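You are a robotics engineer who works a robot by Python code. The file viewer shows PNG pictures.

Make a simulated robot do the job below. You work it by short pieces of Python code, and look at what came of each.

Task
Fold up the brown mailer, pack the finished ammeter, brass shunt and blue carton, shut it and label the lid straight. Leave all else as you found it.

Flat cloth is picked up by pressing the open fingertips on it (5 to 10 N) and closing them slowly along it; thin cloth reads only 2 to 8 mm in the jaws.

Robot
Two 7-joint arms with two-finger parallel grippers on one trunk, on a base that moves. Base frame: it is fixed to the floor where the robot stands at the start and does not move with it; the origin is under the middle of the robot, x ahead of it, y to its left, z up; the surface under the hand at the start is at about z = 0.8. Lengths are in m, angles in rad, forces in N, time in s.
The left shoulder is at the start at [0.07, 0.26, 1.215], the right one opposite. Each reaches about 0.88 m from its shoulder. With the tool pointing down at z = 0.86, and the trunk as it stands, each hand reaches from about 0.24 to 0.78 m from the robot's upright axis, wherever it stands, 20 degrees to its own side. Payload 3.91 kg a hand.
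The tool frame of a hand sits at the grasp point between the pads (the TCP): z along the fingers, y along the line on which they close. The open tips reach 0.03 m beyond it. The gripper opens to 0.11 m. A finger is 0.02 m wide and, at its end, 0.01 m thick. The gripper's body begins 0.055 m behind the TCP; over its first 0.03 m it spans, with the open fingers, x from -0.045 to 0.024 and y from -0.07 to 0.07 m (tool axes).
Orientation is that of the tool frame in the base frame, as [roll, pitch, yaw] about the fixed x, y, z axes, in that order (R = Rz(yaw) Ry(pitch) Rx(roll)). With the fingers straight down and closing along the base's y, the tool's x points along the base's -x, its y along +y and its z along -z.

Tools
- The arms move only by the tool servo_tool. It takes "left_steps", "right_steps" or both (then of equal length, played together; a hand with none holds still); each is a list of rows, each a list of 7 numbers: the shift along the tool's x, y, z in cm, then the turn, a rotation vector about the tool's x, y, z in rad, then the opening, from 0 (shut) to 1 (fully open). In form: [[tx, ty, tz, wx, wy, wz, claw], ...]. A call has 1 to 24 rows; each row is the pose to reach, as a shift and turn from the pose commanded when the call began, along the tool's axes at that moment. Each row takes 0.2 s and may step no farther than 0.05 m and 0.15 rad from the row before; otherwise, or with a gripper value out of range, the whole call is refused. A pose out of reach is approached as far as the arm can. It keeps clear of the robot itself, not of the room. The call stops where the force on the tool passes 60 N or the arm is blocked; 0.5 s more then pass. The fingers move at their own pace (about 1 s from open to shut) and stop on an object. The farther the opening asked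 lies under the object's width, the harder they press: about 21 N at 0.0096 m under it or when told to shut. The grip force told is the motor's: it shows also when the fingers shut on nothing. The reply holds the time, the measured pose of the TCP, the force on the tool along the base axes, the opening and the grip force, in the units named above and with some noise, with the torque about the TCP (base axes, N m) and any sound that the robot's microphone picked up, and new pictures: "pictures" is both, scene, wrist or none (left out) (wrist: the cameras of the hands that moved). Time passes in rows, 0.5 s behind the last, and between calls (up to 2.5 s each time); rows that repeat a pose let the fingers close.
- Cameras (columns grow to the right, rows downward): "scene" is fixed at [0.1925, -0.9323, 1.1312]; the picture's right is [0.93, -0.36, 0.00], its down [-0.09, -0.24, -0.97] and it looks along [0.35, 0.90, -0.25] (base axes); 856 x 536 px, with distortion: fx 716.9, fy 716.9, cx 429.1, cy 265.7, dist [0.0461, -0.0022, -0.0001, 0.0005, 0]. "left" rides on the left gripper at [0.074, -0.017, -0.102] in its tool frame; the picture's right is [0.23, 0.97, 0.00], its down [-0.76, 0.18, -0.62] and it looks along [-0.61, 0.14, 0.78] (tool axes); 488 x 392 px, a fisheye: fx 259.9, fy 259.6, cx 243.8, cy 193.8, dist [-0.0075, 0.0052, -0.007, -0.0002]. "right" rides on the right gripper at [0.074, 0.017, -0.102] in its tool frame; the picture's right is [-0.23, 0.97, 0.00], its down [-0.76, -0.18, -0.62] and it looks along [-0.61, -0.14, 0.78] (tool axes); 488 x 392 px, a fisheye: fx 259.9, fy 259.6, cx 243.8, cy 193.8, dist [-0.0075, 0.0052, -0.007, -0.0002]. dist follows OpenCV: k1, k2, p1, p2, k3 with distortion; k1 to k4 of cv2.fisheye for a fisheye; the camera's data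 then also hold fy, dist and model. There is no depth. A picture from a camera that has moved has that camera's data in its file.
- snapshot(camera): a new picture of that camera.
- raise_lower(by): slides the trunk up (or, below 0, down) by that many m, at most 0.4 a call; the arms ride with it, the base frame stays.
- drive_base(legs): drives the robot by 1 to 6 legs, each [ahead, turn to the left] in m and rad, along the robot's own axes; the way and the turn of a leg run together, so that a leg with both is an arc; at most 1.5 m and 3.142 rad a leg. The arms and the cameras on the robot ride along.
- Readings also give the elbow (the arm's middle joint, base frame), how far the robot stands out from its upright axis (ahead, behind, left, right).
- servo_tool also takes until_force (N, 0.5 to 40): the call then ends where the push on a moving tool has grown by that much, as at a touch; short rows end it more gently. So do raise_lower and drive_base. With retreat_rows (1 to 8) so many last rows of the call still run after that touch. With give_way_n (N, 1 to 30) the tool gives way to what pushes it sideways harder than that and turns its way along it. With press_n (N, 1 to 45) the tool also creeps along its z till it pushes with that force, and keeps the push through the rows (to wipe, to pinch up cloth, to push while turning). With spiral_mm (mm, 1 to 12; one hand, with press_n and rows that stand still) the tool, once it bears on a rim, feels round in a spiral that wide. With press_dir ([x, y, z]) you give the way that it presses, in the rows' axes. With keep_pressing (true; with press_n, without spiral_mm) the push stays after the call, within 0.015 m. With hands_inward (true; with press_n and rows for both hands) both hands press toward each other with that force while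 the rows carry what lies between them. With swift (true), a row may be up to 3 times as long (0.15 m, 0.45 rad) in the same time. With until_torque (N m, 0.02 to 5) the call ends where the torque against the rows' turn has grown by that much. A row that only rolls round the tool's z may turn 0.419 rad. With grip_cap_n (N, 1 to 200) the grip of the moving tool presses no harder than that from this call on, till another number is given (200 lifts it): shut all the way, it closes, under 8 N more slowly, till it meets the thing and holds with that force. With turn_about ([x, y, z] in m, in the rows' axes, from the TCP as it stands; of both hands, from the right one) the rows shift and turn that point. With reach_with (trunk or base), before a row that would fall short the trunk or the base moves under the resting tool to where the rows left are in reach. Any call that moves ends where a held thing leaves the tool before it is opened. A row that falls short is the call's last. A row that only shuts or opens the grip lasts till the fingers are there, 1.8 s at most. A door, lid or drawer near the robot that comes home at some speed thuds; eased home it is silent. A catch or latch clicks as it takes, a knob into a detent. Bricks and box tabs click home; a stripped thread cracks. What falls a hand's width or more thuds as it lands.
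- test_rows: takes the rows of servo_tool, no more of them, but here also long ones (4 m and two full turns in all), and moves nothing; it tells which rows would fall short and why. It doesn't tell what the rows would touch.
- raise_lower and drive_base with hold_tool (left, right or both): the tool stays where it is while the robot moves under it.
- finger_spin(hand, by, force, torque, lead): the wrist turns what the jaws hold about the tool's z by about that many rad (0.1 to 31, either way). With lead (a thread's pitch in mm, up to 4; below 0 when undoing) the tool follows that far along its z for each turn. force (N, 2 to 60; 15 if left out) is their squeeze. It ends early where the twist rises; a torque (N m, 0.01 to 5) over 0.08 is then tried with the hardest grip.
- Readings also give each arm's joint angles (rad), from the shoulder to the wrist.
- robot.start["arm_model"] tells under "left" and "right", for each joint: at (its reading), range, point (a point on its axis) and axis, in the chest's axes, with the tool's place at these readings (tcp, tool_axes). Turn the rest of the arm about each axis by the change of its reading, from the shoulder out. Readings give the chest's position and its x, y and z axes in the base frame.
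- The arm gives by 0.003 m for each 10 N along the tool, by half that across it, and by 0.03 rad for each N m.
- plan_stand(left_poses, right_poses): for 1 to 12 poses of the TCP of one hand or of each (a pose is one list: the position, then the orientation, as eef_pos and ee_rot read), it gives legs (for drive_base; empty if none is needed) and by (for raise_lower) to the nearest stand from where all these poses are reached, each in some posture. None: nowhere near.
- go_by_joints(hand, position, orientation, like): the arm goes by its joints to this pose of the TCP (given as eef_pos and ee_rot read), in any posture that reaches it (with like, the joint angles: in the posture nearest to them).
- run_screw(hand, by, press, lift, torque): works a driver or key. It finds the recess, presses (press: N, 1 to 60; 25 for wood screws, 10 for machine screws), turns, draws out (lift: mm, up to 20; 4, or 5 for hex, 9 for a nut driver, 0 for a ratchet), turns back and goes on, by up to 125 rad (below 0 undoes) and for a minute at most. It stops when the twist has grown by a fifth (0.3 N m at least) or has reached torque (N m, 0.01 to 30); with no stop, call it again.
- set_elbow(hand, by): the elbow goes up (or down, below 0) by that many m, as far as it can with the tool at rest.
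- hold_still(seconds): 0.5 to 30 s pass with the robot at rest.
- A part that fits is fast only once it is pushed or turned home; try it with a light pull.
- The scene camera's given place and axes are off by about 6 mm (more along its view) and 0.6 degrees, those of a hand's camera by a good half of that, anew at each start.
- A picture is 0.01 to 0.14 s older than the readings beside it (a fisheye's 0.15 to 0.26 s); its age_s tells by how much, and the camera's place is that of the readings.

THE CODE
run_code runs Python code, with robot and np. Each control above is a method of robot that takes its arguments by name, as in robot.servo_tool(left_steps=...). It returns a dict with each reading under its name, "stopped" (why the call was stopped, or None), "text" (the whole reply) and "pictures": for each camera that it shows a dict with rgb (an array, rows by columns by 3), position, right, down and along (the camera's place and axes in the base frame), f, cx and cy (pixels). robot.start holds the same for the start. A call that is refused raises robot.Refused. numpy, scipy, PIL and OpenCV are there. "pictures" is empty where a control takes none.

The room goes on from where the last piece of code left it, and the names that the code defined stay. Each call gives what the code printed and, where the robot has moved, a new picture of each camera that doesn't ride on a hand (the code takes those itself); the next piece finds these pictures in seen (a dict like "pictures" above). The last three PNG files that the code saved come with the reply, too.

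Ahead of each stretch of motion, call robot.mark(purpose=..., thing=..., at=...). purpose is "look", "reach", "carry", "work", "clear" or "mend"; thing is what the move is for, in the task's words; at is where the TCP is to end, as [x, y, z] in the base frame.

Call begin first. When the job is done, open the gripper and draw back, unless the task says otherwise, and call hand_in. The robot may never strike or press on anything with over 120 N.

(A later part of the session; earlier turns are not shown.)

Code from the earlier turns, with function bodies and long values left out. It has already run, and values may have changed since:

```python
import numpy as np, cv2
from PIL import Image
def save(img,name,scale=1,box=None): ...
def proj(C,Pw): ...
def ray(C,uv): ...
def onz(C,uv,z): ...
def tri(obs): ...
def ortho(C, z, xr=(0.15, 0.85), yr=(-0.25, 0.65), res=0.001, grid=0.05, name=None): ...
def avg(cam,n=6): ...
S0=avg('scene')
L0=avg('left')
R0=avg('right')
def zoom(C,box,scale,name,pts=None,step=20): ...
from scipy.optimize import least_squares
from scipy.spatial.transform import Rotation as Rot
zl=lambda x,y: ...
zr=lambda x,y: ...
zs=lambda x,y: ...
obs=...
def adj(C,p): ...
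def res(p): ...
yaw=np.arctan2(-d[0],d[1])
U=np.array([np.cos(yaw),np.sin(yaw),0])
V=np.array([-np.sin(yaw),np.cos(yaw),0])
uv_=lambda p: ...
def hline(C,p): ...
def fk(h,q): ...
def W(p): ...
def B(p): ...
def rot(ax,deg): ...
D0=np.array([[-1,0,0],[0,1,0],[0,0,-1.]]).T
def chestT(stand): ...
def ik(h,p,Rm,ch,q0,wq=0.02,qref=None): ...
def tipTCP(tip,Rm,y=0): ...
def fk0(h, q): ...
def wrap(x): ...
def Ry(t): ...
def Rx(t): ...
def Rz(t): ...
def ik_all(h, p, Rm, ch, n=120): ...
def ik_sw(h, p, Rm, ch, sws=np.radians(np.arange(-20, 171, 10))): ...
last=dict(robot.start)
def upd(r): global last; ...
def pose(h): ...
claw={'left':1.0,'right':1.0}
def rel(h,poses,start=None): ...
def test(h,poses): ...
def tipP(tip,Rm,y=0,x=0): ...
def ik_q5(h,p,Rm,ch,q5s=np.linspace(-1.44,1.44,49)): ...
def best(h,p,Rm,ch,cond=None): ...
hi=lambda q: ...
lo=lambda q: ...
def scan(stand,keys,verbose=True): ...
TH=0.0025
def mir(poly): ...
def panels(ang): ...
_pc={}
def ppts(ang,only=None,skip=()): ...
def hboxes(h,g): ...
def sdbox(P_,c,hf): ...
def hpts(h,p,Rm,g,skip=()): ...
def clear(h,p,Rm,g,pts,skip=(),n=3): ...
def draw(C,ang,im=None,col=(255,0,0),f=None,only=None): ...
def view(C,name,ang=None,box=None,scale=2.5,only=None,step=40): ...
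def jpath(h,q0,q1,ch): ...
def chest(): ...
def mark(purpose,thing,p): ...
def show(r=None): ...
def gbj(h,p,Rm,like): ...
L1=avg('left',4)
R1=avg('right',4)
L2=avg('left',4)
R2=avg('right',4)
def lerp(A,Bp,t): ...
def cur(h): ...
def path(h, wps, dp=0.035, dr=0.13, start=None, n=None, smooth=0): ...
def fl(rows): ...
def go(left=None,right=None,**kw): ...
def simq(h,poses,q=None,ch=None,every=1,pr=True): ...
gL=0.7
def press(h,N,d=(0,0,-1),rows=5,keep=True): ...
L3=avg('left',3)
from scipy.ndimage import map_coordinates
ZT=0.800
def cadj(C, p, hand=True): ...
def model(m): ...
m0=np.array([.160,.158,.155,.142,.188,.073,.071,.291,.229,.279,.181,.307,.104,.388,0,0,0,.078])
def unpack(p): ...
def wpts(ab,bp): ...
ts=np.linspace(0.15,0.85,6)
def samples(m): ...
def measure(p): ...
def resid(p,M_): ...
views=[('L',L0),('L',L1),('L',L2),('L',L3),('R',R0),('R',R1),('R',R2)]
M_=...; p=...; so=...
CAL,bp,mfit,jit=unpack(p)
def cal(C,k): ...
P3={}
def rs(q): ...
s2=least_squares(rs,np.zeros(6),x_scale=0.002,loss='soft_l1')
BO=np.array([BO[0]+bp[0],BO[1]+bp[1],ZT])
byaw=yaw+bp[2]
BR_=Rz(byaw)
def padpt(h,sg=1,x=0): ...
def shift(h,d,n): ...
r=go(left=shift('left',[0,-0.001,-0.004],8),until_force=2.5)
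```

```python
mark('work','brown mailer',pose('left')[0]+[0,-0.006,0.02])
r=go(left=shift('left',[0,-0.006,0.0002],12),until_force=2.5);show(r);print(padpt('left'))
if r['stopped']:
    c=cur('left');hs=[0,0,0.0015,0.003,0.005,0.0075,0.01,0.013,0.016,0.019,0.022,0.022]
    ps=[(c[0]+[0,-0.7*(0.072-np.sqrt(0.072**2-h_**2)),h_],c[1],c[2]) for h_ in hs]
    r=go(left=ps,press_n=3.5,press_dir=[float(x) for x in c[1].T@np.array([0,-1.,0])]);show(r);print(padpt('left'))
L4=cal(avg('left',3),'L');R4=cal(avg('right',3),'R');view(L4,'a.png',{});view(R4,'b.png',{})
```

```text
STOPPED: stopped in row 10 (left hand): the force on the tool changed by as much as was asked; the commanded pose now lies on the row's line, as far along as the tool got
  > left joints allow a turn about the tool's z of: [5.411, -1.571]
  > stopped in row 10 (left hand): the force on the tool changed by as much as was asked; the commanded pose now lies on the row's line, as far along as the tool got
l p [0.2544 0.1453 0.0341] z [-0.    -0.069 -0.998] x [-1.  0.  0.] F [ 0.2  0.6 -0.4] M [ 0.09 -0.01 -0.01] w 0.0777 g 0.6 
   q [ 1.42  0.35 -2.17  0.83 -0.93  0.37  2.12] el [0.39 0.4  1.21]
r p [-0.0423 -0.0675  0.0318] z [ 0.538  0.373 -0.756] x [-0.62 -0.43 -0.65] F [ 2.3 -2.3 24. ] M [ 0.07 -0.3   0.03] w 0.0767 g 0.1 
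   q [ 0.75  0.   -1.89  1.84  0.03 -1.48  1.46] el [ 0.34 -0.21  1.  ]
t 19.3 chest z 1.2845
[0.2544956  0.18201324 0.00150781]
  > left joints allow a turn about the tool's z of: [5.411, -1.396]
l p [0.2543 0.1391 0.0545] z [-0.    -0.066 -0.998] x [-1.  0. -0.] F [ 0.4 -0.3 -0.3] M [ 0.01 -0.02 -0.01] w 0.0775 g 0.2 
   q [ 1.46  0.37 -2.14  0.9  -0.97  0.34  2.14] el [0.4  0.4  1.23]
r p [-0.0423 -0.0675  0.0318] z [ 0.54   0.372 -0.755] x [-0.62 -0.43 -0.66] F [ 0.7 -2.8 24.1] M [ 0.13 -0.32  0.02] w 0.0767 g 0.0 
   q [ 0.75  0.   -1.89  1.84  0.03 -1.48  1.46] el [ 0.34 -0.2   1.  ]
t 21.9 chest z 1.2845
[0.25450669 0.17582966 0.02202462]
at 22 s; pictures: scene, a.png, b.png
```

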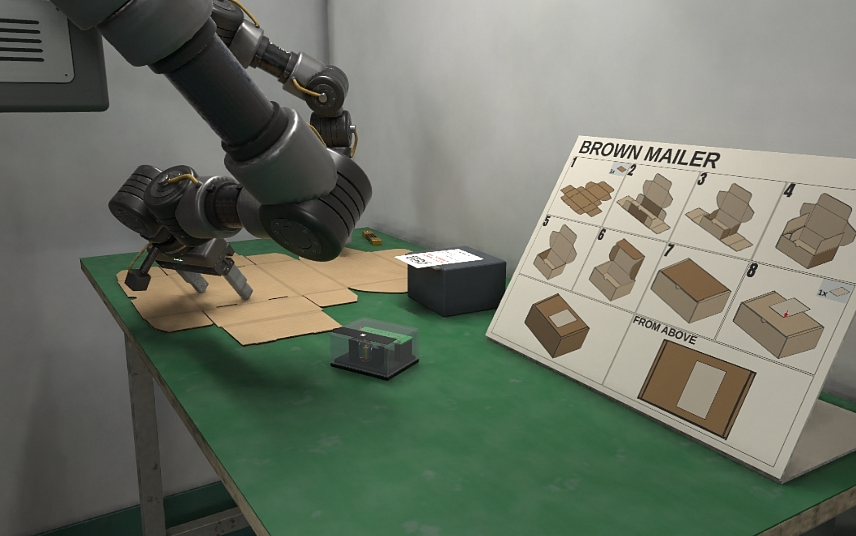

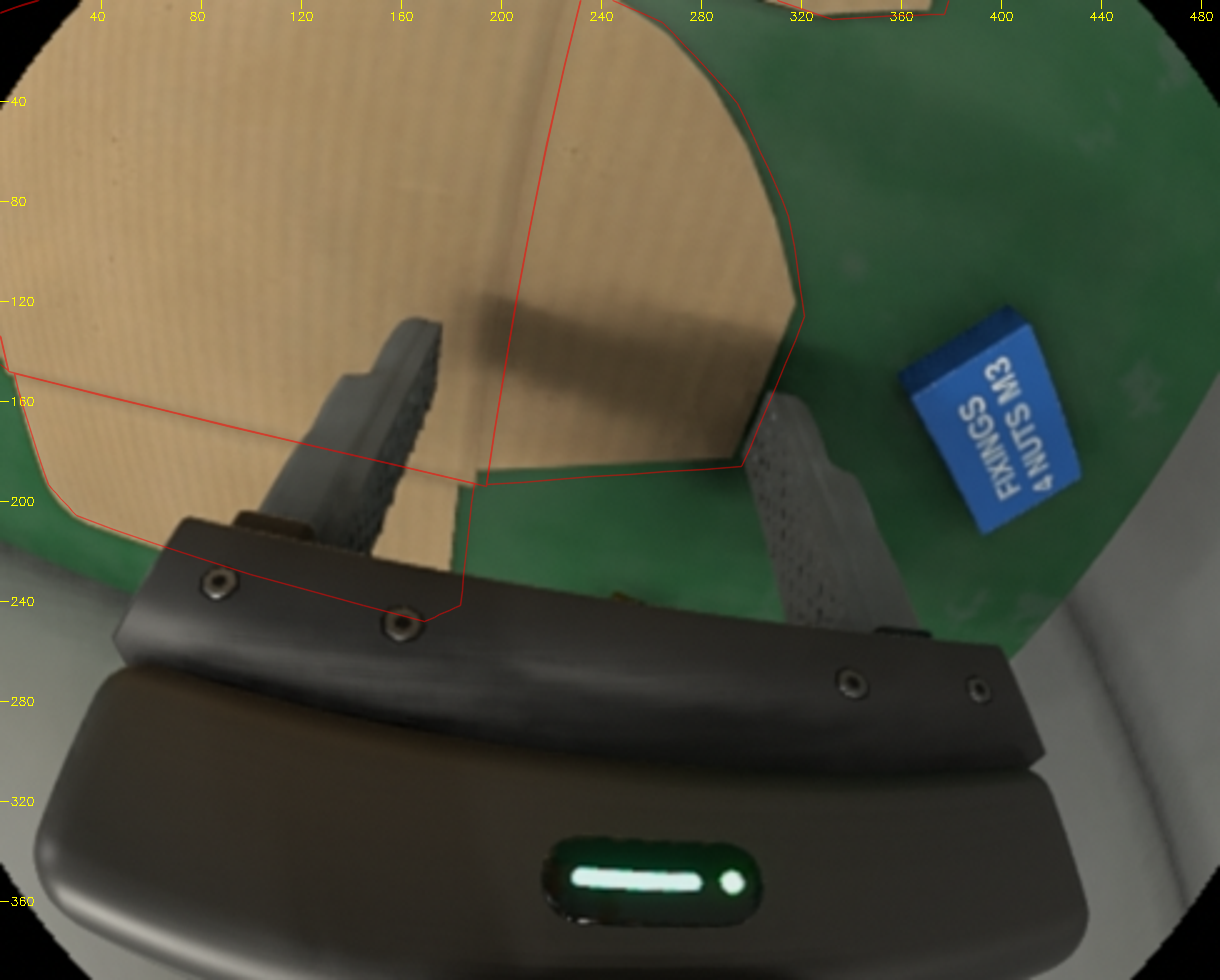

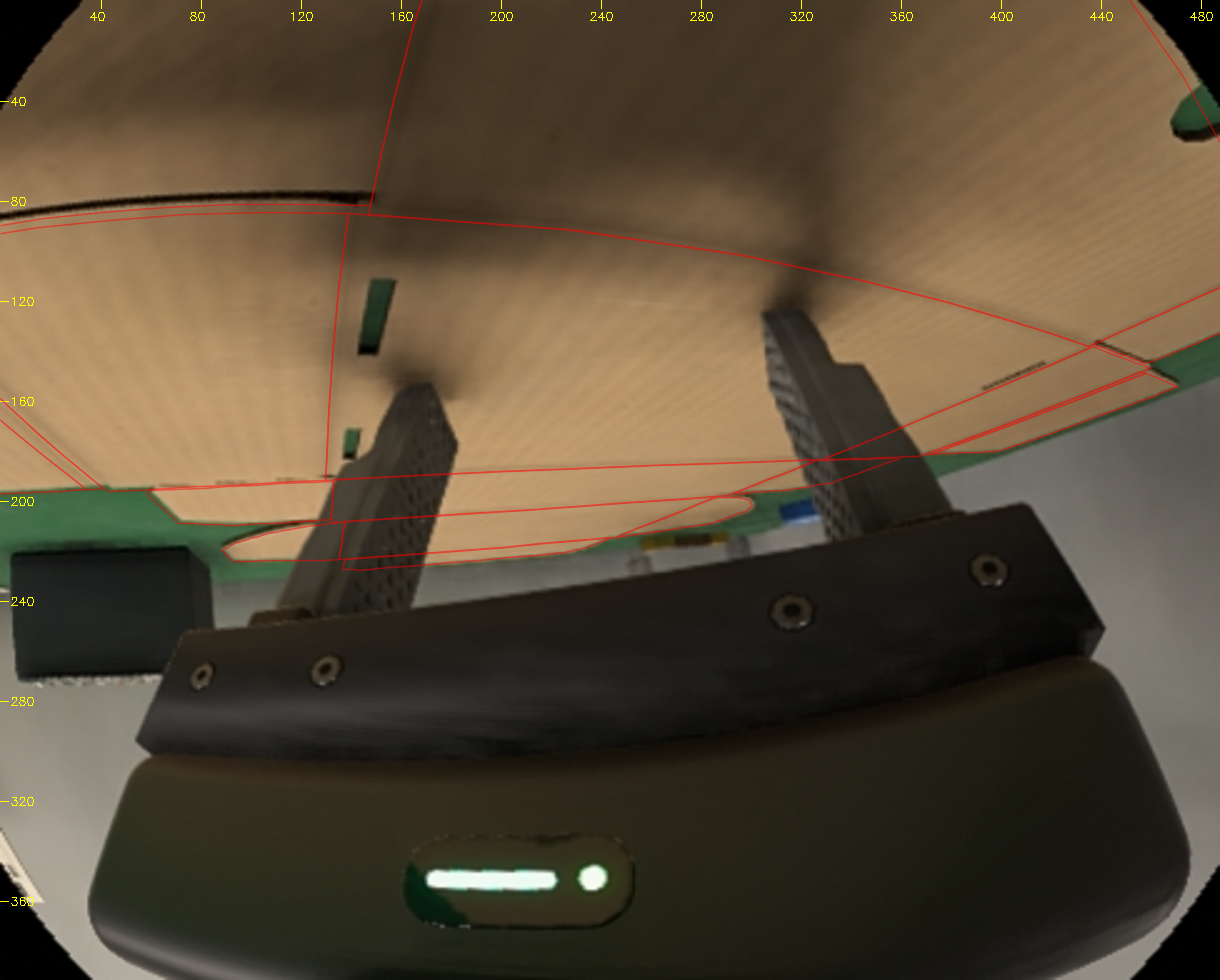

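```python
def Bw(ab,o,y_): 
    c,s=np.cos(y_),np.sin(y_);return np.c_[o[0]+c*ab[:,0]-s*ab[:,1],o[1]+s*ab[:,0]+c*ab[:,1],np.full(len(ab),ZT+TH)]
def edgefind(D,uv,nn,rng=6):
    img=D['rgb'].astype(float);H_,W_=img.shape[:2]
    if not(8<uv[0]<W_-8 and 6<uv[1]<H_-8):return None
    s=np.arange(-rng,rng+.01,0.25);q=uv+s[:,None]*nn
    Rr,G=[map_coordinates(img[...,c],[q[:,1],q[:,0]],order=1) for c in(0,1)]
    if Rr[0]<Rr[-1]: Rr,G,s=Rr[::-1],G[::-1],s[::-1]
    if not(Rr[0]>G[0]*1.1 and Rr[0]>70 and G[-1]>Rr[-1]*1.2):return None
    lin=Rr**2.2;m=(lin[:4].mean()+lin.min())/2;j=np.argmax(lin<m)
    if j<3:return None
    f=(lin[j-1]-m)/(lin[j-1]-lin[j]);return uv+(s[j-1]+f*(s[j]-s[j-1]))*nn
def refit(Ds,sel=None,apply=True):
    global BO,BR_,byaw
    ab,dd=samples(mfit)
    if sel is not None: k=sel(ab);ab,dd=ab[k],dd[k]
    q=np.zeros(3)
    for it in range(3):
        M_=[]
        for D in Ds:
            uv=proj(D,Bw(ab,BO[:2]+q[:2],byaw+q[2]));t=proj(D,Bw(ab+.02*dd,BO[:2]+q[:2],byaw+q[2]))-uv;t/=np.linalg.norm(t,axis=1)[:,None]+1e-12;nn=np.c_[-t[:,1],t[:,0]]
            e=[edgefind(D,uv[i],nn[i]) for i in range(len(ab))];idx=[i for i in range(len(ab)) if e[i] is not None]
            if idx:M_.append((D,idx,np.array([e[i] for i in idx]),nn[idx]))
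        f=lambda q:np.concatenate([((proj(D,Bw(ab[idx],BO[:2]+q[:2],byaw+q[2]))-pt)*no).sum(1)/0.6 for D,idx,pt,no in M_]+[q/[.003,.003,.02]])
        so=least_squares(f,q,x_scale=0.002,loss='soft_l1');q=so.x
    print('refit',[len(m[1]) for m in M_],'cost %.1f'%so.cost,'shift',(BR_[:2,:2].T@q[:2]).round(4),'yaw %.2f'%np.degrees(q[2]))
    if apply: BO=BO+[q[0],q[1],0];byaw+=q[2];BR_=Rz(byaw)
refit([L4,R4]);print(padpt('left'))
def padpose(tip,Rm,g): return (tipP(tip,Rm,0.055*g+0.0002),Rm,g)
RmL=rot('a',-3.5)@D0
mark('mend','brown mailer',padpose([0.253,0.182,0.0006],RmL,gL)[0])
ps=path('left',[padpose([0.253,0.184,0.008],RmL,gL),padpose([0.253,0.1835,0.002],RmL,gL)],dp=0.008)
r=go(left=ps);print(padpt('left'))
r=go(left=path('left',[padpose([0.253,0.1822,0.0004],RmL,gL)],n=2));show(r);print(padpt('left'))
L5=cal(avg('left',2),'L');view(L5,'a.png',{},(240,100,360,220),8)
```

```text
refit [21, 46] cost 37.4 shift [-0.0014  0.0017] yaw -0.79
[0.2535022  0.1776423  0.02202462]
[0.25200609 0.18344978 0.00256781]
  > left joints allow a turn about the tool's z of: [5.411, -1.571]
l p [0.2534 0.1459 0.0356] z [-0.006 -0.054 -0.999] x [-1.   -0.    0.01] F [-3.4  2.   9.5] M [0.41 0.1  0.07] w 0.0776 g 0.4 
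   q [ 1.42  0.33 -2.17  0.81 -0.96  0.36  2.11] el [0.4  0.39 1.21]
r p [-0.04   -0.0698  0.0318] z [ 0.537  0.382 -0.752] x [-0.61 -0.44 -0.66] F [ 3.3 -1.8 22.8] M [ 0.15 -0.31  0.  ] w 0.0767 g 0.1 
   q [ 0.76  0.   -1.89  1.83  0.03 -1.48  1.47] el [ 0.34 -0.2   1.  ]
t 23.9 chest z 1.2843
[0.25302845 0.18300868 0.00356525]
at 24 s; pictures: scene, a.png
```

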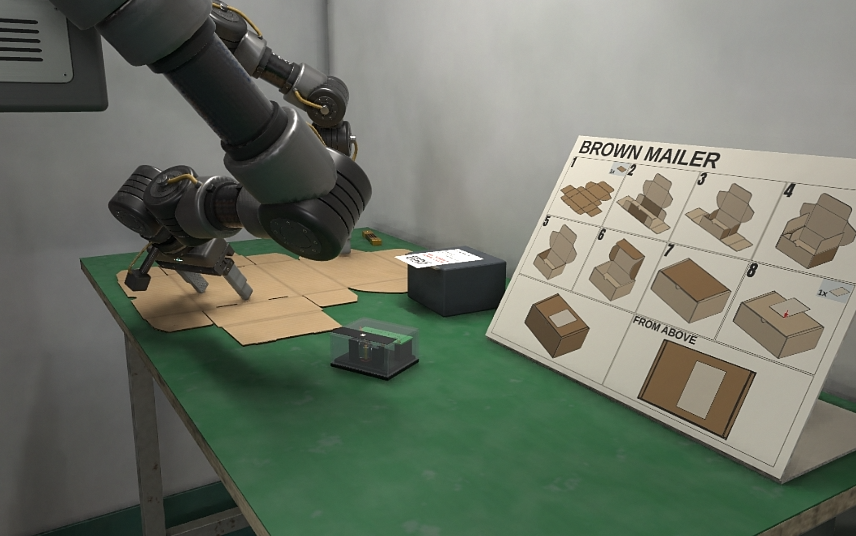

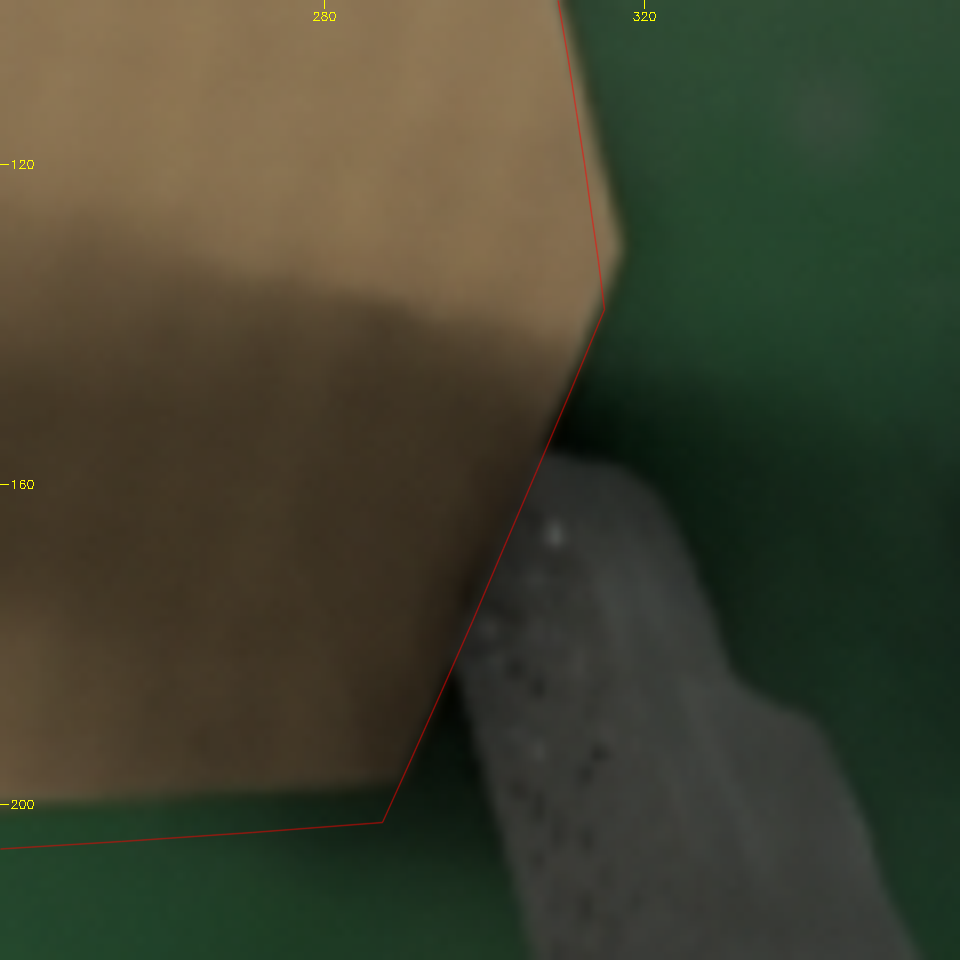

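```python
def toolcam(h):
    # nominal camera in the tool frame, from a picture and the reading beside it
    return None
for nm,C,k,pz in(('L',L2,'L',None),('R',R2,'R',None)):
    pass
TC={}
for k,C,h in(('L',robot.start,'left'),('R',robot.start,'right')):
    C0={'L':L0,'R':R0}[k];p0=np.array(robot.start[h+'_eef_pos']);R0m=Rot.from_euler('xyz',robot.start[h+'_ee_rot']).as_matrix()
    D=dict(C0);D['position']=R0m.T@(C0['position']-p0)
    for a in('right','down','along'):D[a]=R0m.T@C0[a]
    TC[k]=D;print(k,D['position'].round(4),D['right'].round(3),D['along'].round(3))
for k,C in(('L',L2),('R',R2)):
    T=dict(TC[k]);T['position']=np.array([0.074,-0.017 if k=='L' else 0.017,-0.102]);T['rgb']=C['rgb'];TC[k]=T
    ims=[]
    for sg in(-1,1):
        Q=np.array([[x,sg*(0.0549+t),0.03] for x in(0.01,-0.01) for t in(0,0.01)])
        u0=proj(T,Q);u1=proj(cal(T,k),Q);c=u0.mean(0).astype(int);box=(c[0]-30,c[1]-30,c[0]+30,c[1]+30)
        T2=dict(T);T2['rgb']=np.clip(T['rgb']*1.8,0,255).astype(np.uint8)
        im=zoom(T2,box,11,'t.png',pts=u0,step=10)
        for u in u1: cv2.circle(im,(int((u[0]+.5-box[0])*11),int((u[1]+.5-box[1])*11)),3,(0,255,255),1)
        ims.append(im);print(k,sg,box)
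    Image.fromarray(np.hstack(ims)).save(k+'.png')
import os;os.remove('t.png')
```

```text
L [ 0.0731 -0.019  -0.1029] [0.229 0.973 0.   ] [-0.606  0.143  0.783]
R [ 0.0746  0.0174 -0.1005] [-0.226  0.974 -0.001] [-0.609 -0.14   0.781]
L -1 (np.int64(113), np.int64(106), np.int64(173), np.int64(166))
L 1 (np.int64(304), np.int64(144), np.int64(364), np.int64(204))
R -1 (np.int64(122), np.int64(143), np.int64(182), np.int64(203))
R 1 (np.int64(313), np.int64(105), np.int64(373), np.int64(165))
at 24 s; pictures: L.png, R.png
```

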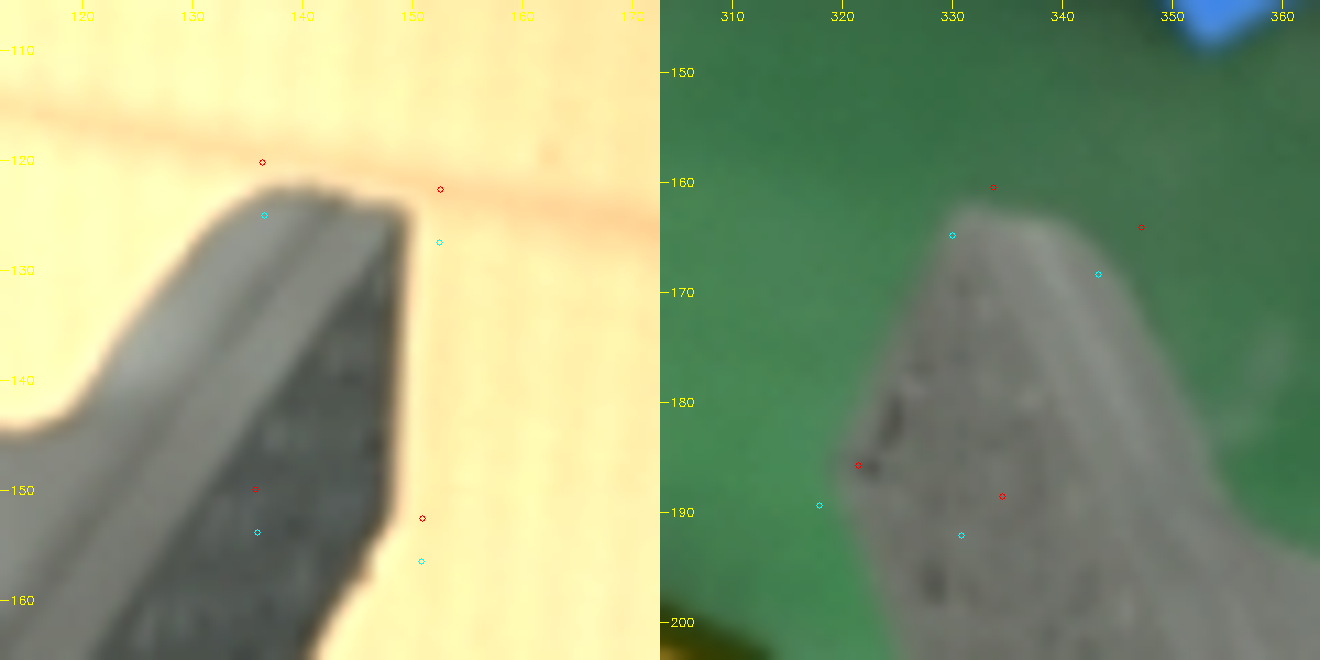

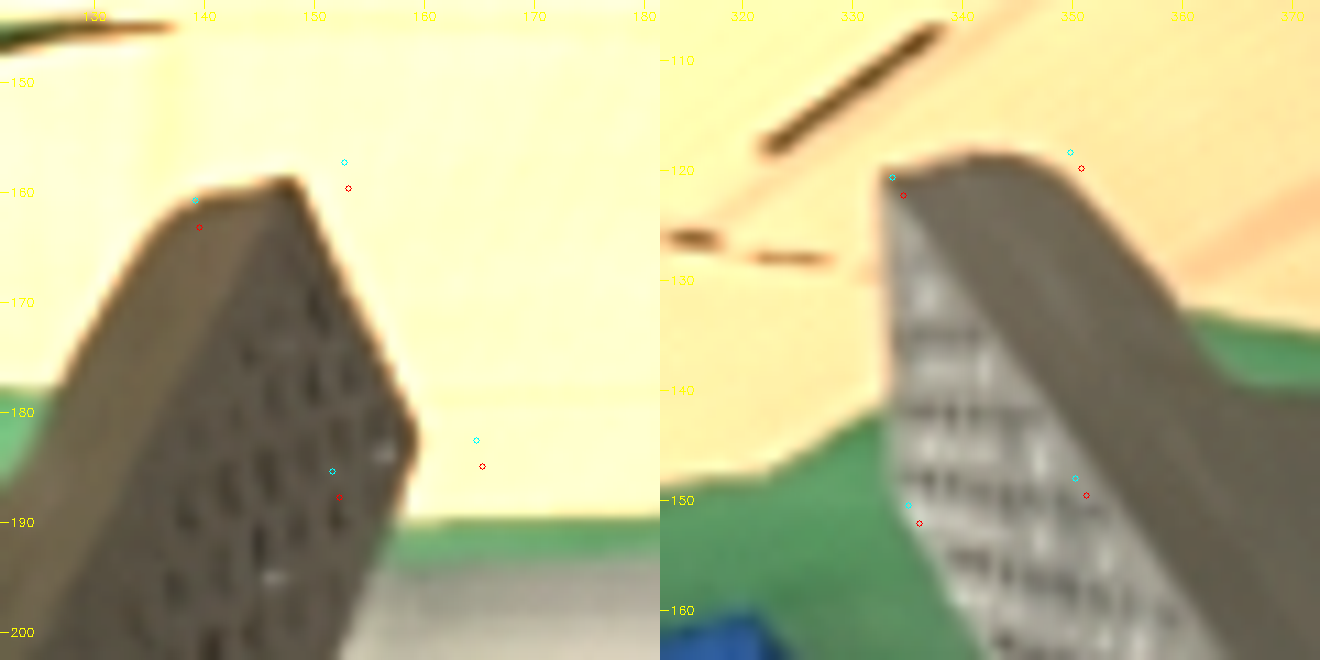

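```python
for h,k in(('left','L'),('right','R')):
    ps=[robot.snapshot(camera=h)['pictures'][h] for _ in range(5)]
    for C in ps: print(k,C['position'],C['along'],C['age_s'])
    Rm=Rot.from_euler('xyz',last[h+'_ee_rot']).as_matrix()
    print(' implied tcp',B(ps[0]['position']-Rm@TC[k]['position']).round(4),'read',pose(h)[0].round(4))
    cp,cR=chest();pp,RR,_,_=fk(h,last[h+'_joint angles']);print(' fk',B(cp+cR@pp).round(4))
print(robot.snapshot(camera='left')['text'])
print(last['text'])
```

```text
L [0.4707 0.4348 0.9375] [ 0.5764  0.1978 -0.7929] 0.231
L [0.4707 0.4348 0.9375] [ 0.5764  0.1978 -0.7929] 0.231
L [0.4707 0.4348 0.9375] [ 0.5764  0.1978 -0.7929] 0.231
L [0.4707 0.4348 0.9375] [ 0.5764  0.1978 -0.7929] 0.231
L [0.4707 0.4348 0.9375] [ 0.5764  0.1978 -0.7929] 0.231
 implied tcp [0.2541 0.1443 0.0343] read [0.2534 0.1459 0.0356]
 fk [0.2531 0.1464 0.0345]
R [0.1839 0.1261 0.8599] [ 0.7922  0.5794 -0.1916] 0.211
R [0.1839 0.1261 0.8599] [ 0.7922  0.5794 -0.1916] 0.211
R [0.1839 0.1261 0.8599] [ 0.7922  0.5794 -0.1916] 0.211
R [0.1839 0.1261 0.8599] [ 0.7922  0.5794 -0.1916] 0.211
R [0.1839 0.1261 0.8599] [ 0.7922  0.5794 -0.1916] 0.211
 implied tcp [-0.0413 -0.0697  0.0319] read [-0.04   -0.0698  0.0318]
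 fk [-0.0391 -0.0701  0.0317]
taken
clock: 23.9
left_eef_pos: [0.5403, 0.4596, 0.8356]
left_ee_rot: [-3.088, -0.006, -2.978]
left_wrist_force: [-3.7, 1.4, 9.5]
left_moment: [0.39, 0.16, 0.07]
left_width: 0.0776
left_gripper_force: 0.4
left_joint angles: [1.415, 0.332, -2.166, 0.81, -0.956, 0.36, 2.11]
left_elbow: [0.3256, 0.4532, 1.2113]
right_eef_pos: [0.2847, 0.2003, 0.8318]
right_ee_rot: [-3.141, 0.719, -2.364]
right_wrist_force: [3.5, -1.3, 22.8]
right_still pressing with: 24
right_moment: [0.2, -0.28, 0.0]
right_width: 0.0767
right_gripper_force: 0.1
right_joint angles: [0.756, 0.0, -1.89, 1.833, 0.03, -1.482, 1.466]
right_elbow: [0.3683, -0.1429, 1.0032]
left joints allow a turn about the tool's z of: [5.411, -1.571]
trunk travel left (down, up): [-0.795, 0.145]
robot x, y, heading: [0.0011, 0.0002, 0.249]
stands out: [0.693, 0.284, 0.438, 0.325]
chest position: [-0.0015, -0.0016, 1.2843]
chest axes: [[0.9686, 0.2488, 0.002], [-0.2488, 0.9686, 0.0011], [-0.0017, -0.0016, 1.0]]
at 24 s; pictures: none, as the robot has not moved
```

```python
tipobs={'L':[(149.6,124.3),(148.4,151.5),(330.3,162.3),(318.8,186)],'R':[(148.3,158.5),(159.5,182.5),(332.5,119.8),(333.3,150)]}
for k,s in(('L',1),('R',-1)):
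    A=np.array([[0.228*s,0.9737,0],[-0.7617,0.1784*s,-0.6229],[-0.6065,0.142*s,0.7823]]).T;u_,_,vt=np.linalg.svd(A);A=u_@vt
    TC[k]['right'],TC[k]['down'],TC[k]['along']=A.T
def unpack(p):
    return dict(L=p[0:6],R=p[6:12]),p[18:21],p[21:21+len(m0)],p[21+len(m0):].reshape(-1,6)
def vcam(C,k,cs,j): return adj(cadj(C,cs[k]),j)
def measure(p):
    cs,bp,m,jit=unpack(p);ab,dd=samples(m);M_=[]
    for vi,(k,C) in enumerate(views):
        D=vcam(C,k,cs,jit[vi]);uv=proj(D,Bw(ab,bp[:2],bp[2]));t=proj(D,Bw(ab+.02*dd,bp[:2],bp[2]))-uv;t/=np.linalg.norm(t,axis=1)[:,None]+1e-12;nn=np.c_[-t[:,1],t[:,0]]
        e=[edgefind(D,uv[i],nn[i],4.5) for i in range(len(ab))];idx=[i for i in range(len(ab)) if e[i] is not None]
        M_.append((np.array(idx,int),np.array([e[i] for i in idx]).reshape(-1,2),nn[idx]))
    return M_
def resid(p,M_):
    cs,bp,m,jit=unpack(p);ab,_=samples(m);r=[]
    for vi,((k,C),(idx,pt,no)) in enumerate(zip(views,M_)):
        r.append(((proj(vcam(C,k,cs,jit[vi]),Bw(ab[idx],bp[:2],bp[2]))-pt)*no).sum(1)/0.6)
    dw,dx,dz=p[12:15]
    Q=np.array([[x,sg*(0.0549+dw),0.03+dz] for sg in(-1,1) for x in(0.01+dx,-0.01-dx)])
    for k in 'LR':
        r+=[cs[k][:3]/.0025,cs[k][3:]/.004,((proj(cadj(TC[k],cs[k]),Q)-tipobs[k])/0.4).ravel()]
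    r+=[p[12:18]/0.0007,(m-m0)/0.004,(jit/[.0008,.0008,.0008,.002,.002,.002]).ravel()];return np.concatenate(r)
o0=0.357*U+0.2168*V
p=np.r_[CAL['L'],CAL['R'],np.zeros(6),o0[0]+bp[0],o0[1]+bp[1],yaw+bp[2],mfit,np.zeros(6*len(views))]
for it in range(3):
    M_=measure(p);so=least_squares(resid,p,args=(M_,),x_scale=0.002,loss='soft_l1');p=so.x
cs,bp2,mfit,jit=unpack(p);print(so.cost,cs,p[12:15],bp2,o0,mfit.round(4),jit.round(4),sep='\n')
CAL.update(cs)
Q=np.array([[x,sg*(0.0549+p[12]),0.03+p[14]] for sg in(-1,1) for x in(0.01+p[13],-0.01-p[13])])
for k in 'LR': print((proj(cal(TC[k],k),Q)-tipobs[k]).round(1).tolist())
```

```text
30.074301646105276
{'L': array([ 0.00156686, -0.0003607 , -0.00202067, -0.00062123,  0.0032535 ,
       -0.00376208]), 'R': array([ 0.00237334,  0.0011658 ,  0.00125212, -0.00153357,  0.00356502,
       -0.00307606])}
[ 6.11355137e-04 -4.71183921e-04  3.72329952e-05]
[0.31639089 0.2762352  0.17178126]
[0.31551367 0.27368296 0.        ]
[ 0.159   0.1565  0.1532  0.1408  0.1865  0.073   0.0702  0.2881  0.229
  0.2756  0.18    0.3015  0.1019  0.3848  0.     -0.      0.      0.0774]
[[ 0.0001  0.0005 -0.0005  0.0023 -0.0009  0.0002]
 [-0.0019  0.0003  0.0004 -0.0001  0.0009 -0.0009]
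 [-0.0002 -0.0002 -0.0005 -0.0005  0.0007  0.0007]
 [ 0.0001 -0.0004 -0.0001 -0.0002 -0.     -0.0002]
 [-0.0005  0.0001  0.0004  0.0006  0.0005 -0.0006]
 [ 0.0005  0.0002  0.0007  0.0003 -0.0007 -0.    ]
 [ 0.0015 -0.0005 -0.0003 -0.0009 -0.0013 -0.0005]]
[[0.0, 0.0], [-0.2, 0.8], [0.1, -0.2], [0.0, -0.1]]
[[-0.1, -0.1], [0.5, 0.1], [-0.4, 0.5], [0.4, -0.8]]
at 24 s; pictures: none, as the robot has not moved
```

```python
AH=0.0772;BH=0.1168;HW=0.0818;HB=0.083;LD=0.146
def panels(ang):
    g=lambda k:ang.get(k,0)
    def H(pt,ax,deg):
        Rm=rot(ax,deg);pt=np.array([pt[0],pt[1],TH/2]);T=np.eye(4);T[:3,:3]=Rm;T[:3,3]=pt-Rm@pt;return T
    I=np.eye(4);out={};eb=.1143;lb=.107
    out['base']=([(-AH,-BH),(AH,-BH),(AH,BH),(-AH,BH)],I)
    Tf=H((-AH,0),'b',g('front'));Tb=H((AH,0),'b',-g('back'));Tl=Tb@H((AH+HB,0),'b',-g('lid'));a2=AH+HB+LD
    out['front']=([(-AH,-eb),(-AH,eb),(-AH-HW,eb),(-AH-HW,-eb)],Tf)
    out['back']=([(AH,-eb),(AH,eb),(AH+HB,eb),(AH+HB,-eb)],Tb)
    out['lid']=([(AH+HB,-lb),(AH+HB,lb),(a2,lb),(a2,-lb)],Tl)
    out['tuck']=([(a2,-.102),(a2,.102),(.372,.102),(.381,.097),(.385,.087),(.385,-.087),(.381,-.097),(.372,-.102)],Tl@H((a2,0),'b',-g('tuck')))
    for s,n in((1,'L'),(-1,'R')):
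        f=(lambda p:p) if s==1 else mir
        ear=[(.0795,eb),(.0795,.183),(.083,.1865),(.1408,.1865),(.1532,.162),(.1565,eb)]
        out['eB'+n]=(f(ear),Tb@H((0,eb*s),'a',s*g('eB'+n)))
        out['eF'+n]=(f([(-a,b) for a,b in ear]),Tf@H((0,eb*s),'a',s*g('eF'+n)))
        out['d'+n]=(f([(.1615,lb),(.165,.126),(.179,.147),(.201,.167),(.224,.180),(.2756,.180),(.3018,lb)]),Tl@H((0,lb*s),'a',s*g('d'+n)))
        To=H((0,BH*s),'a',s*g('o'+n));Ts=To@H((0,.2005*s),'a',s*g('s'+n));Ti=Ts@H((0,.2075*s),'a',s*g('i'+n))
        out['o'+n]=(f([(-.0774,BH),(.0774,BH),(.0774,.2005),(-.0774,.2005)]),To)
        out['s'+n]=(f([(-.073,.2005),(.073,.2005),(.073,.2075),(-.073,.2075)]),Ts)
        out['i'+n]=(f([(-.073,.2075),(.073,.2075),(.0702,.2881),(-.0702,.2881)]),Ti)
    return out
_pc.clear();TH=0.003
BO0=np.array([bp2[0],bp2[1],ZT]);byaw0=bp2[2]
BO=BO0.copy();byaw=byaw0;BR_=Rz(byaw)
P3={n:np.mean([onz(cal(dict(L=L0,R=R0)[c],c),uv,ZT+TH) for c,uv in o.items() if c!='S'],0) for n,o in obs.items()}
s2=least_squares(rs,np.zeros(6),x_scale=0.002,loss='soft_l1');CAL['S']=s2.x
def snap(k): return cal(robot.snapshot(camera={'L':'left','R':'right','S':'scene'}[k])['pictures'][{'L':'left','R':'right','S':'scene'}[k]],k)
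cmd={'left':None,'right':None};_fz={}
def fused(h):
    key=(h,last['clock'])
    if key not in _fz:
        k=h[0].upper();C=robot.snapshot(camera=h)['pictures'][h]
        R1_=Rot.from_euler('xyz',last[h+'_ee_rot']).as_matrix();p1_=np.array(last[h+'_eef_pos'])
        R2_=np.c_[C['right'],C['down'],C['along']]@np.c_[TC[k]['right'],TC[k]['down'],TC[k]['along']].T
        cp,cR=chest();pp,RR,_,_=fk(h,last[h+'_joint angles'])
        Rm=Rot.from_matrix(np.array([R1_,R2_])).mean().as_matrix()
        _fz[key]=(0.42*p1_+0.36*(C['position']-Rm@TC[k]['position'])+0.22*(cp+cR@pp),Rm)
    return _fz[key]
def meas(h): p,Rm=fused(h);return B(p),BR_.T@Rm
def pose(h):
    if cmd[h] is None: return meas(h)
    return B(cmd[h][0]),BR_.T@cmd[h][1]
def force(h): return BR_.T@np.array(last[h+'_wrist_force'])
def go(left=None,right=None,**kw):
    n=max(len(x) for x in(left,right) if x);a={}
    for h,ps in(('left',left),('right',right)):
        if ps: ps=list(ps)+[ps[-1]]*(n-len(ps));a[h+'_steps']=fl(rel(h,ps))
    r=upd(robot.servo_tool(**a,pictures='none',**kw))
    for h,ps in(('left',left),('right',right)):
        if ps:
            claw[h]=ps[-1][2];cmd[h]=None
            if not r['stopped'] and 'press_n' not in kw and 'give_way_n' not in kw and 'short' not in r['text']:
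                m=fused(h);t=(W(ps[-1][0]),BR_@ps[-1][1],0)
                if np.linalg.norm(m[0]-t[0])<0.004: cmd[h]=lerp(t,(m[0],m[1],0),0.5 if np.linalg.norm(force(h))<2.5 else 0.2)[:2]
    return r
def padpt(h,sg=1,x=0):
    p,Rm=meas(h);return (p+Rm@np.array([x,sg*(last[h+'_width']/2+0.0006),0.03])).round(4)
def padpose(tip,Rm,g,sg=1): return (tipP(tip,Rm,sg*(0.055*g+0.0008)),Rm,g)
def show(r=None,hs=('left','right')):
    if r is not None:
        for ln in r['text'].split('\n'):
            if not any(ln.startswith(k) for k in('left_','right_','clock','trunk','robot x','stands','chest','left joints','right joints')) and ln.strip(): print('  >',ln)
            elif 'pressing' in ln: print('  >',ln)
    for h in hs:
        p,Rm=meas(h);print(h[0],'p',p.round(4),'z',Rm[:,2].round(3),'x',Rm[:,0].round(2),'F',force(h).round(1),'M',(BR_.T@np.array(last[h+'_moment'])).round(2),'w',round(last[h+'_width'],4),'g',last[h+'_gripper_force'],'\n   q',np.round(last[h+'_joint angles'],2),'el',uv_(np.array(last[h+'_elbow'])).round(2))
    print('t',last['clock'],'chest z',last['chest position'][2])
refit([snap('L'),snap('R')]);print(padpt('left'))
mark('mend','brown mailer',padpose([0.25,0.183,0.0006],RmL,gL)[0])
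t0=padpt('left')
r=go(left=[padpose(t0+[0,0.001,0.004],RmL,gL),padpose(t0+[-0.001,0.0035,0.004],RmL,gL),padpose(t0+[-0.002,0.0035,0.001],RmL,gL)]);show(r,['left']);print(padpt('left'))
r=press('right',36,rows=3);show(r,['right'])
r=go(left=shift('left',[0,0,-0.005],8),until_force=2.5);show(r,['left']);print(padpt('left'))
view(snap('L'),'a.png',{},(240,100,360,220),8)
```

```text
refit [11, 41] cost 18.3 shift [-0.0032  0.0025] yaw -0.71
[0.2533 0.1803 0.0028]
  > right_still pressing with: 24
l p [0.2514 0.146  0.0334] z [ 0.005 -0.066 -0.998] x [-1.    0.   -0.01] F [0.9 0.1 1.2] M [ 0.07 -0.03 -0.01] w 0.0774 g 0.8 
   q [ 1.42  0.36 -2.15  0.84 -0.94  0.34  2.1 ] el [0.4  0.4  1.21]
t 24.8 chest z 1.285
[0.2517 0.1833 0.0009]
  > right_still pressing with: 36
r p [-0.0408 -0.0727  0.0317] z [ 0.539  0.382 -0.751] x [-0.61 -0.43 -0.66] F [ 4.1 -4.2 38.1] M [ 0.03 -0.54  0.04] w 0.0767 g 0.0 
   q [ 0.77 -0.   -1.91  1.83  0.04 -1.48  1.48] el [ 0.34 -0.2   1.  ]
t 25.6 chest z 1.2834
  > right_still pressing with: 36
  > stopped in row 4 (left hand): the force on the tool changed by as much as was asked; the commanded pose now lies on the row's line, as far along as the tool got
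l p [0.2514 0.1453 0.0327] z [ 0.006 -0.064 -0.998] x [-1.    0.   -0.01] F [-0.6  0.6  2.3] M [0.11 0.05 0.06] w 0.0773 g 0.1 
   q [ 1.41  0.36 -2.15  0.83 -0.94  0.34  2.1 ] el [0.39 0.41 1.21]
t 26.9 chest z 1.2832
[0.2518 0.1826 0.0003]
at 27 s; pictures: scene, a.png
```

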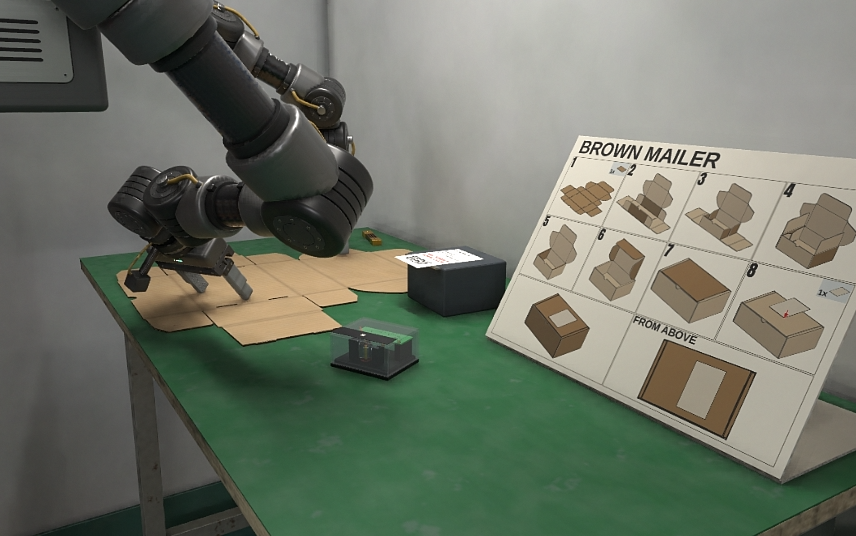

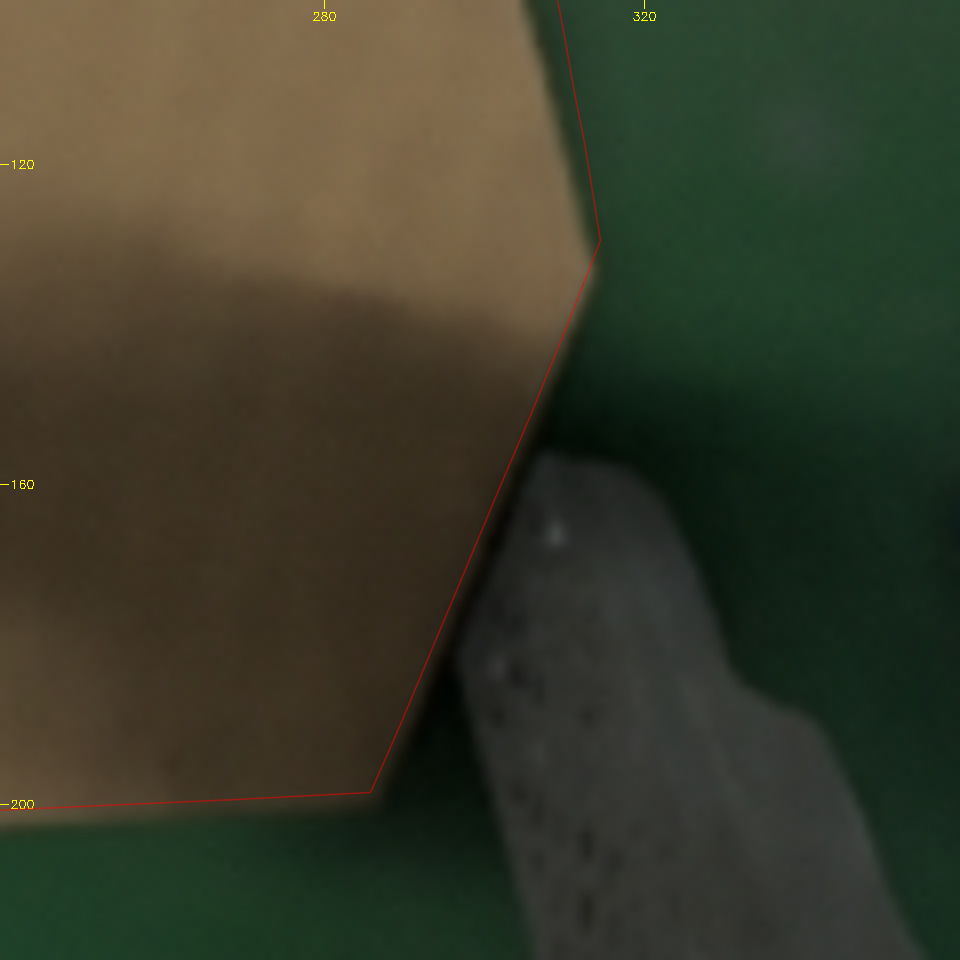

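```python
t0=padpt('left');t0[2]=0.0003-0.0005
sch=[(0.8,0.3,3.6),(1.6,0.5,3.6),(1.6,0.5,3.6),(1.6,0.5,3.6),(1.7,2.5,4),(1.8,5,6),(2,8,10),(2,11.5,15),(2,15,21),(2,19,27),(2,22.5,33),(3,25.5,39),(6,28,45),(12,29,48),(18,30,50),(18,30,50)]
c=cur('left');t0=c[0]+c[1]@[0,0.055*gL+0.0008,0.03]
ps=[padpose(t0+[0,-d/1000-(0.073-np.sqrt(0.073**2-(h_/1000)**2)),h_/1000],rot('a',-(be-3.6))@c[1],gL) for d,h_,be in sch]
_=simq('left',ps,every=4);test('left',ps)
print([hpts('left',*p_)[:,2].min().round(4) for p_ in ps])
mark('work','brown mailer',ps[-1][0])
r=go(left=ps,press_n=3,press_dir=[float(x) for x in c[1].T@np.array([0,-1.,0])]);show(r);print(padpt('left'))
L6=snap('L');R6=snap('R');view(L6,'a.png',{});view(R6,'b.png',{})
```

```text
3 e0.000 [ 1.42  0.35 -2.15  0.84 -0.94  0.34  2.1 ] el [0.39 0.4  1.21]
   7 e0.000 [ 1.42  0.43 -2.1   0.81 -0.9   0.52  2.03] el [0.38 0.42 1.22]
   11 e0.000 [ 1.34  0.44 -2.16  0.5  -0.73  1.12  1.95] el [0.37 0.43 1.19]
   15 e0.000 [ 1.25  0.4  -2.18  0.33 -0.52  1.4   2.08] el [0.37 0.42 1.16]
every row is in reach
[np.float64(-0.0001), np.float64(0.0001), np.float64(0.0001), np.float64(0.0001), np.float64(0.0021), np.float64(0.0043), np.float64(0.0066), np.float64(0.0093), np.float64(0.0119), np.float64(0.015), np.float64(0.0177), np.float64(0.0199), np.float64(0.0217), np.float64(0.0224), np.float64(0.0232), np.float64(0.0232)]
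  > right_still pressing with: 36
l p [0.2517 0.145  0.0847] z [ 0.009 -0.767 -0.642] x [-1.   -0.01 -0.01] F [-0.4  0.5 -0.2] M [0.   0.02 0.  ] w 0.0775 g 0.1 
   q [ 1.28  0.42 -2.12  0.4  -0.64  1.32  1.99] el [0.37 0.42 1.17]
r p [-0.0408 -0.0727  0.0317] z [ 0.54   0.382 -0.75 ] x [-0.61 -0.43 -0.66] F [ 3.2 -2.6 37.5] M [ 0.12 -0.52  0.02] w 0.0767 g 0.1 
   q [ 0.77 -0.   -1.91  1.83  0.04 -1.48  1.48] el [ 0.34 -0.2   1.01]
t 30.6 chest z 1.2833
[0.2521 0.1473 0.0353]
at 31 s; pictures: scene, a.png, b.png
```

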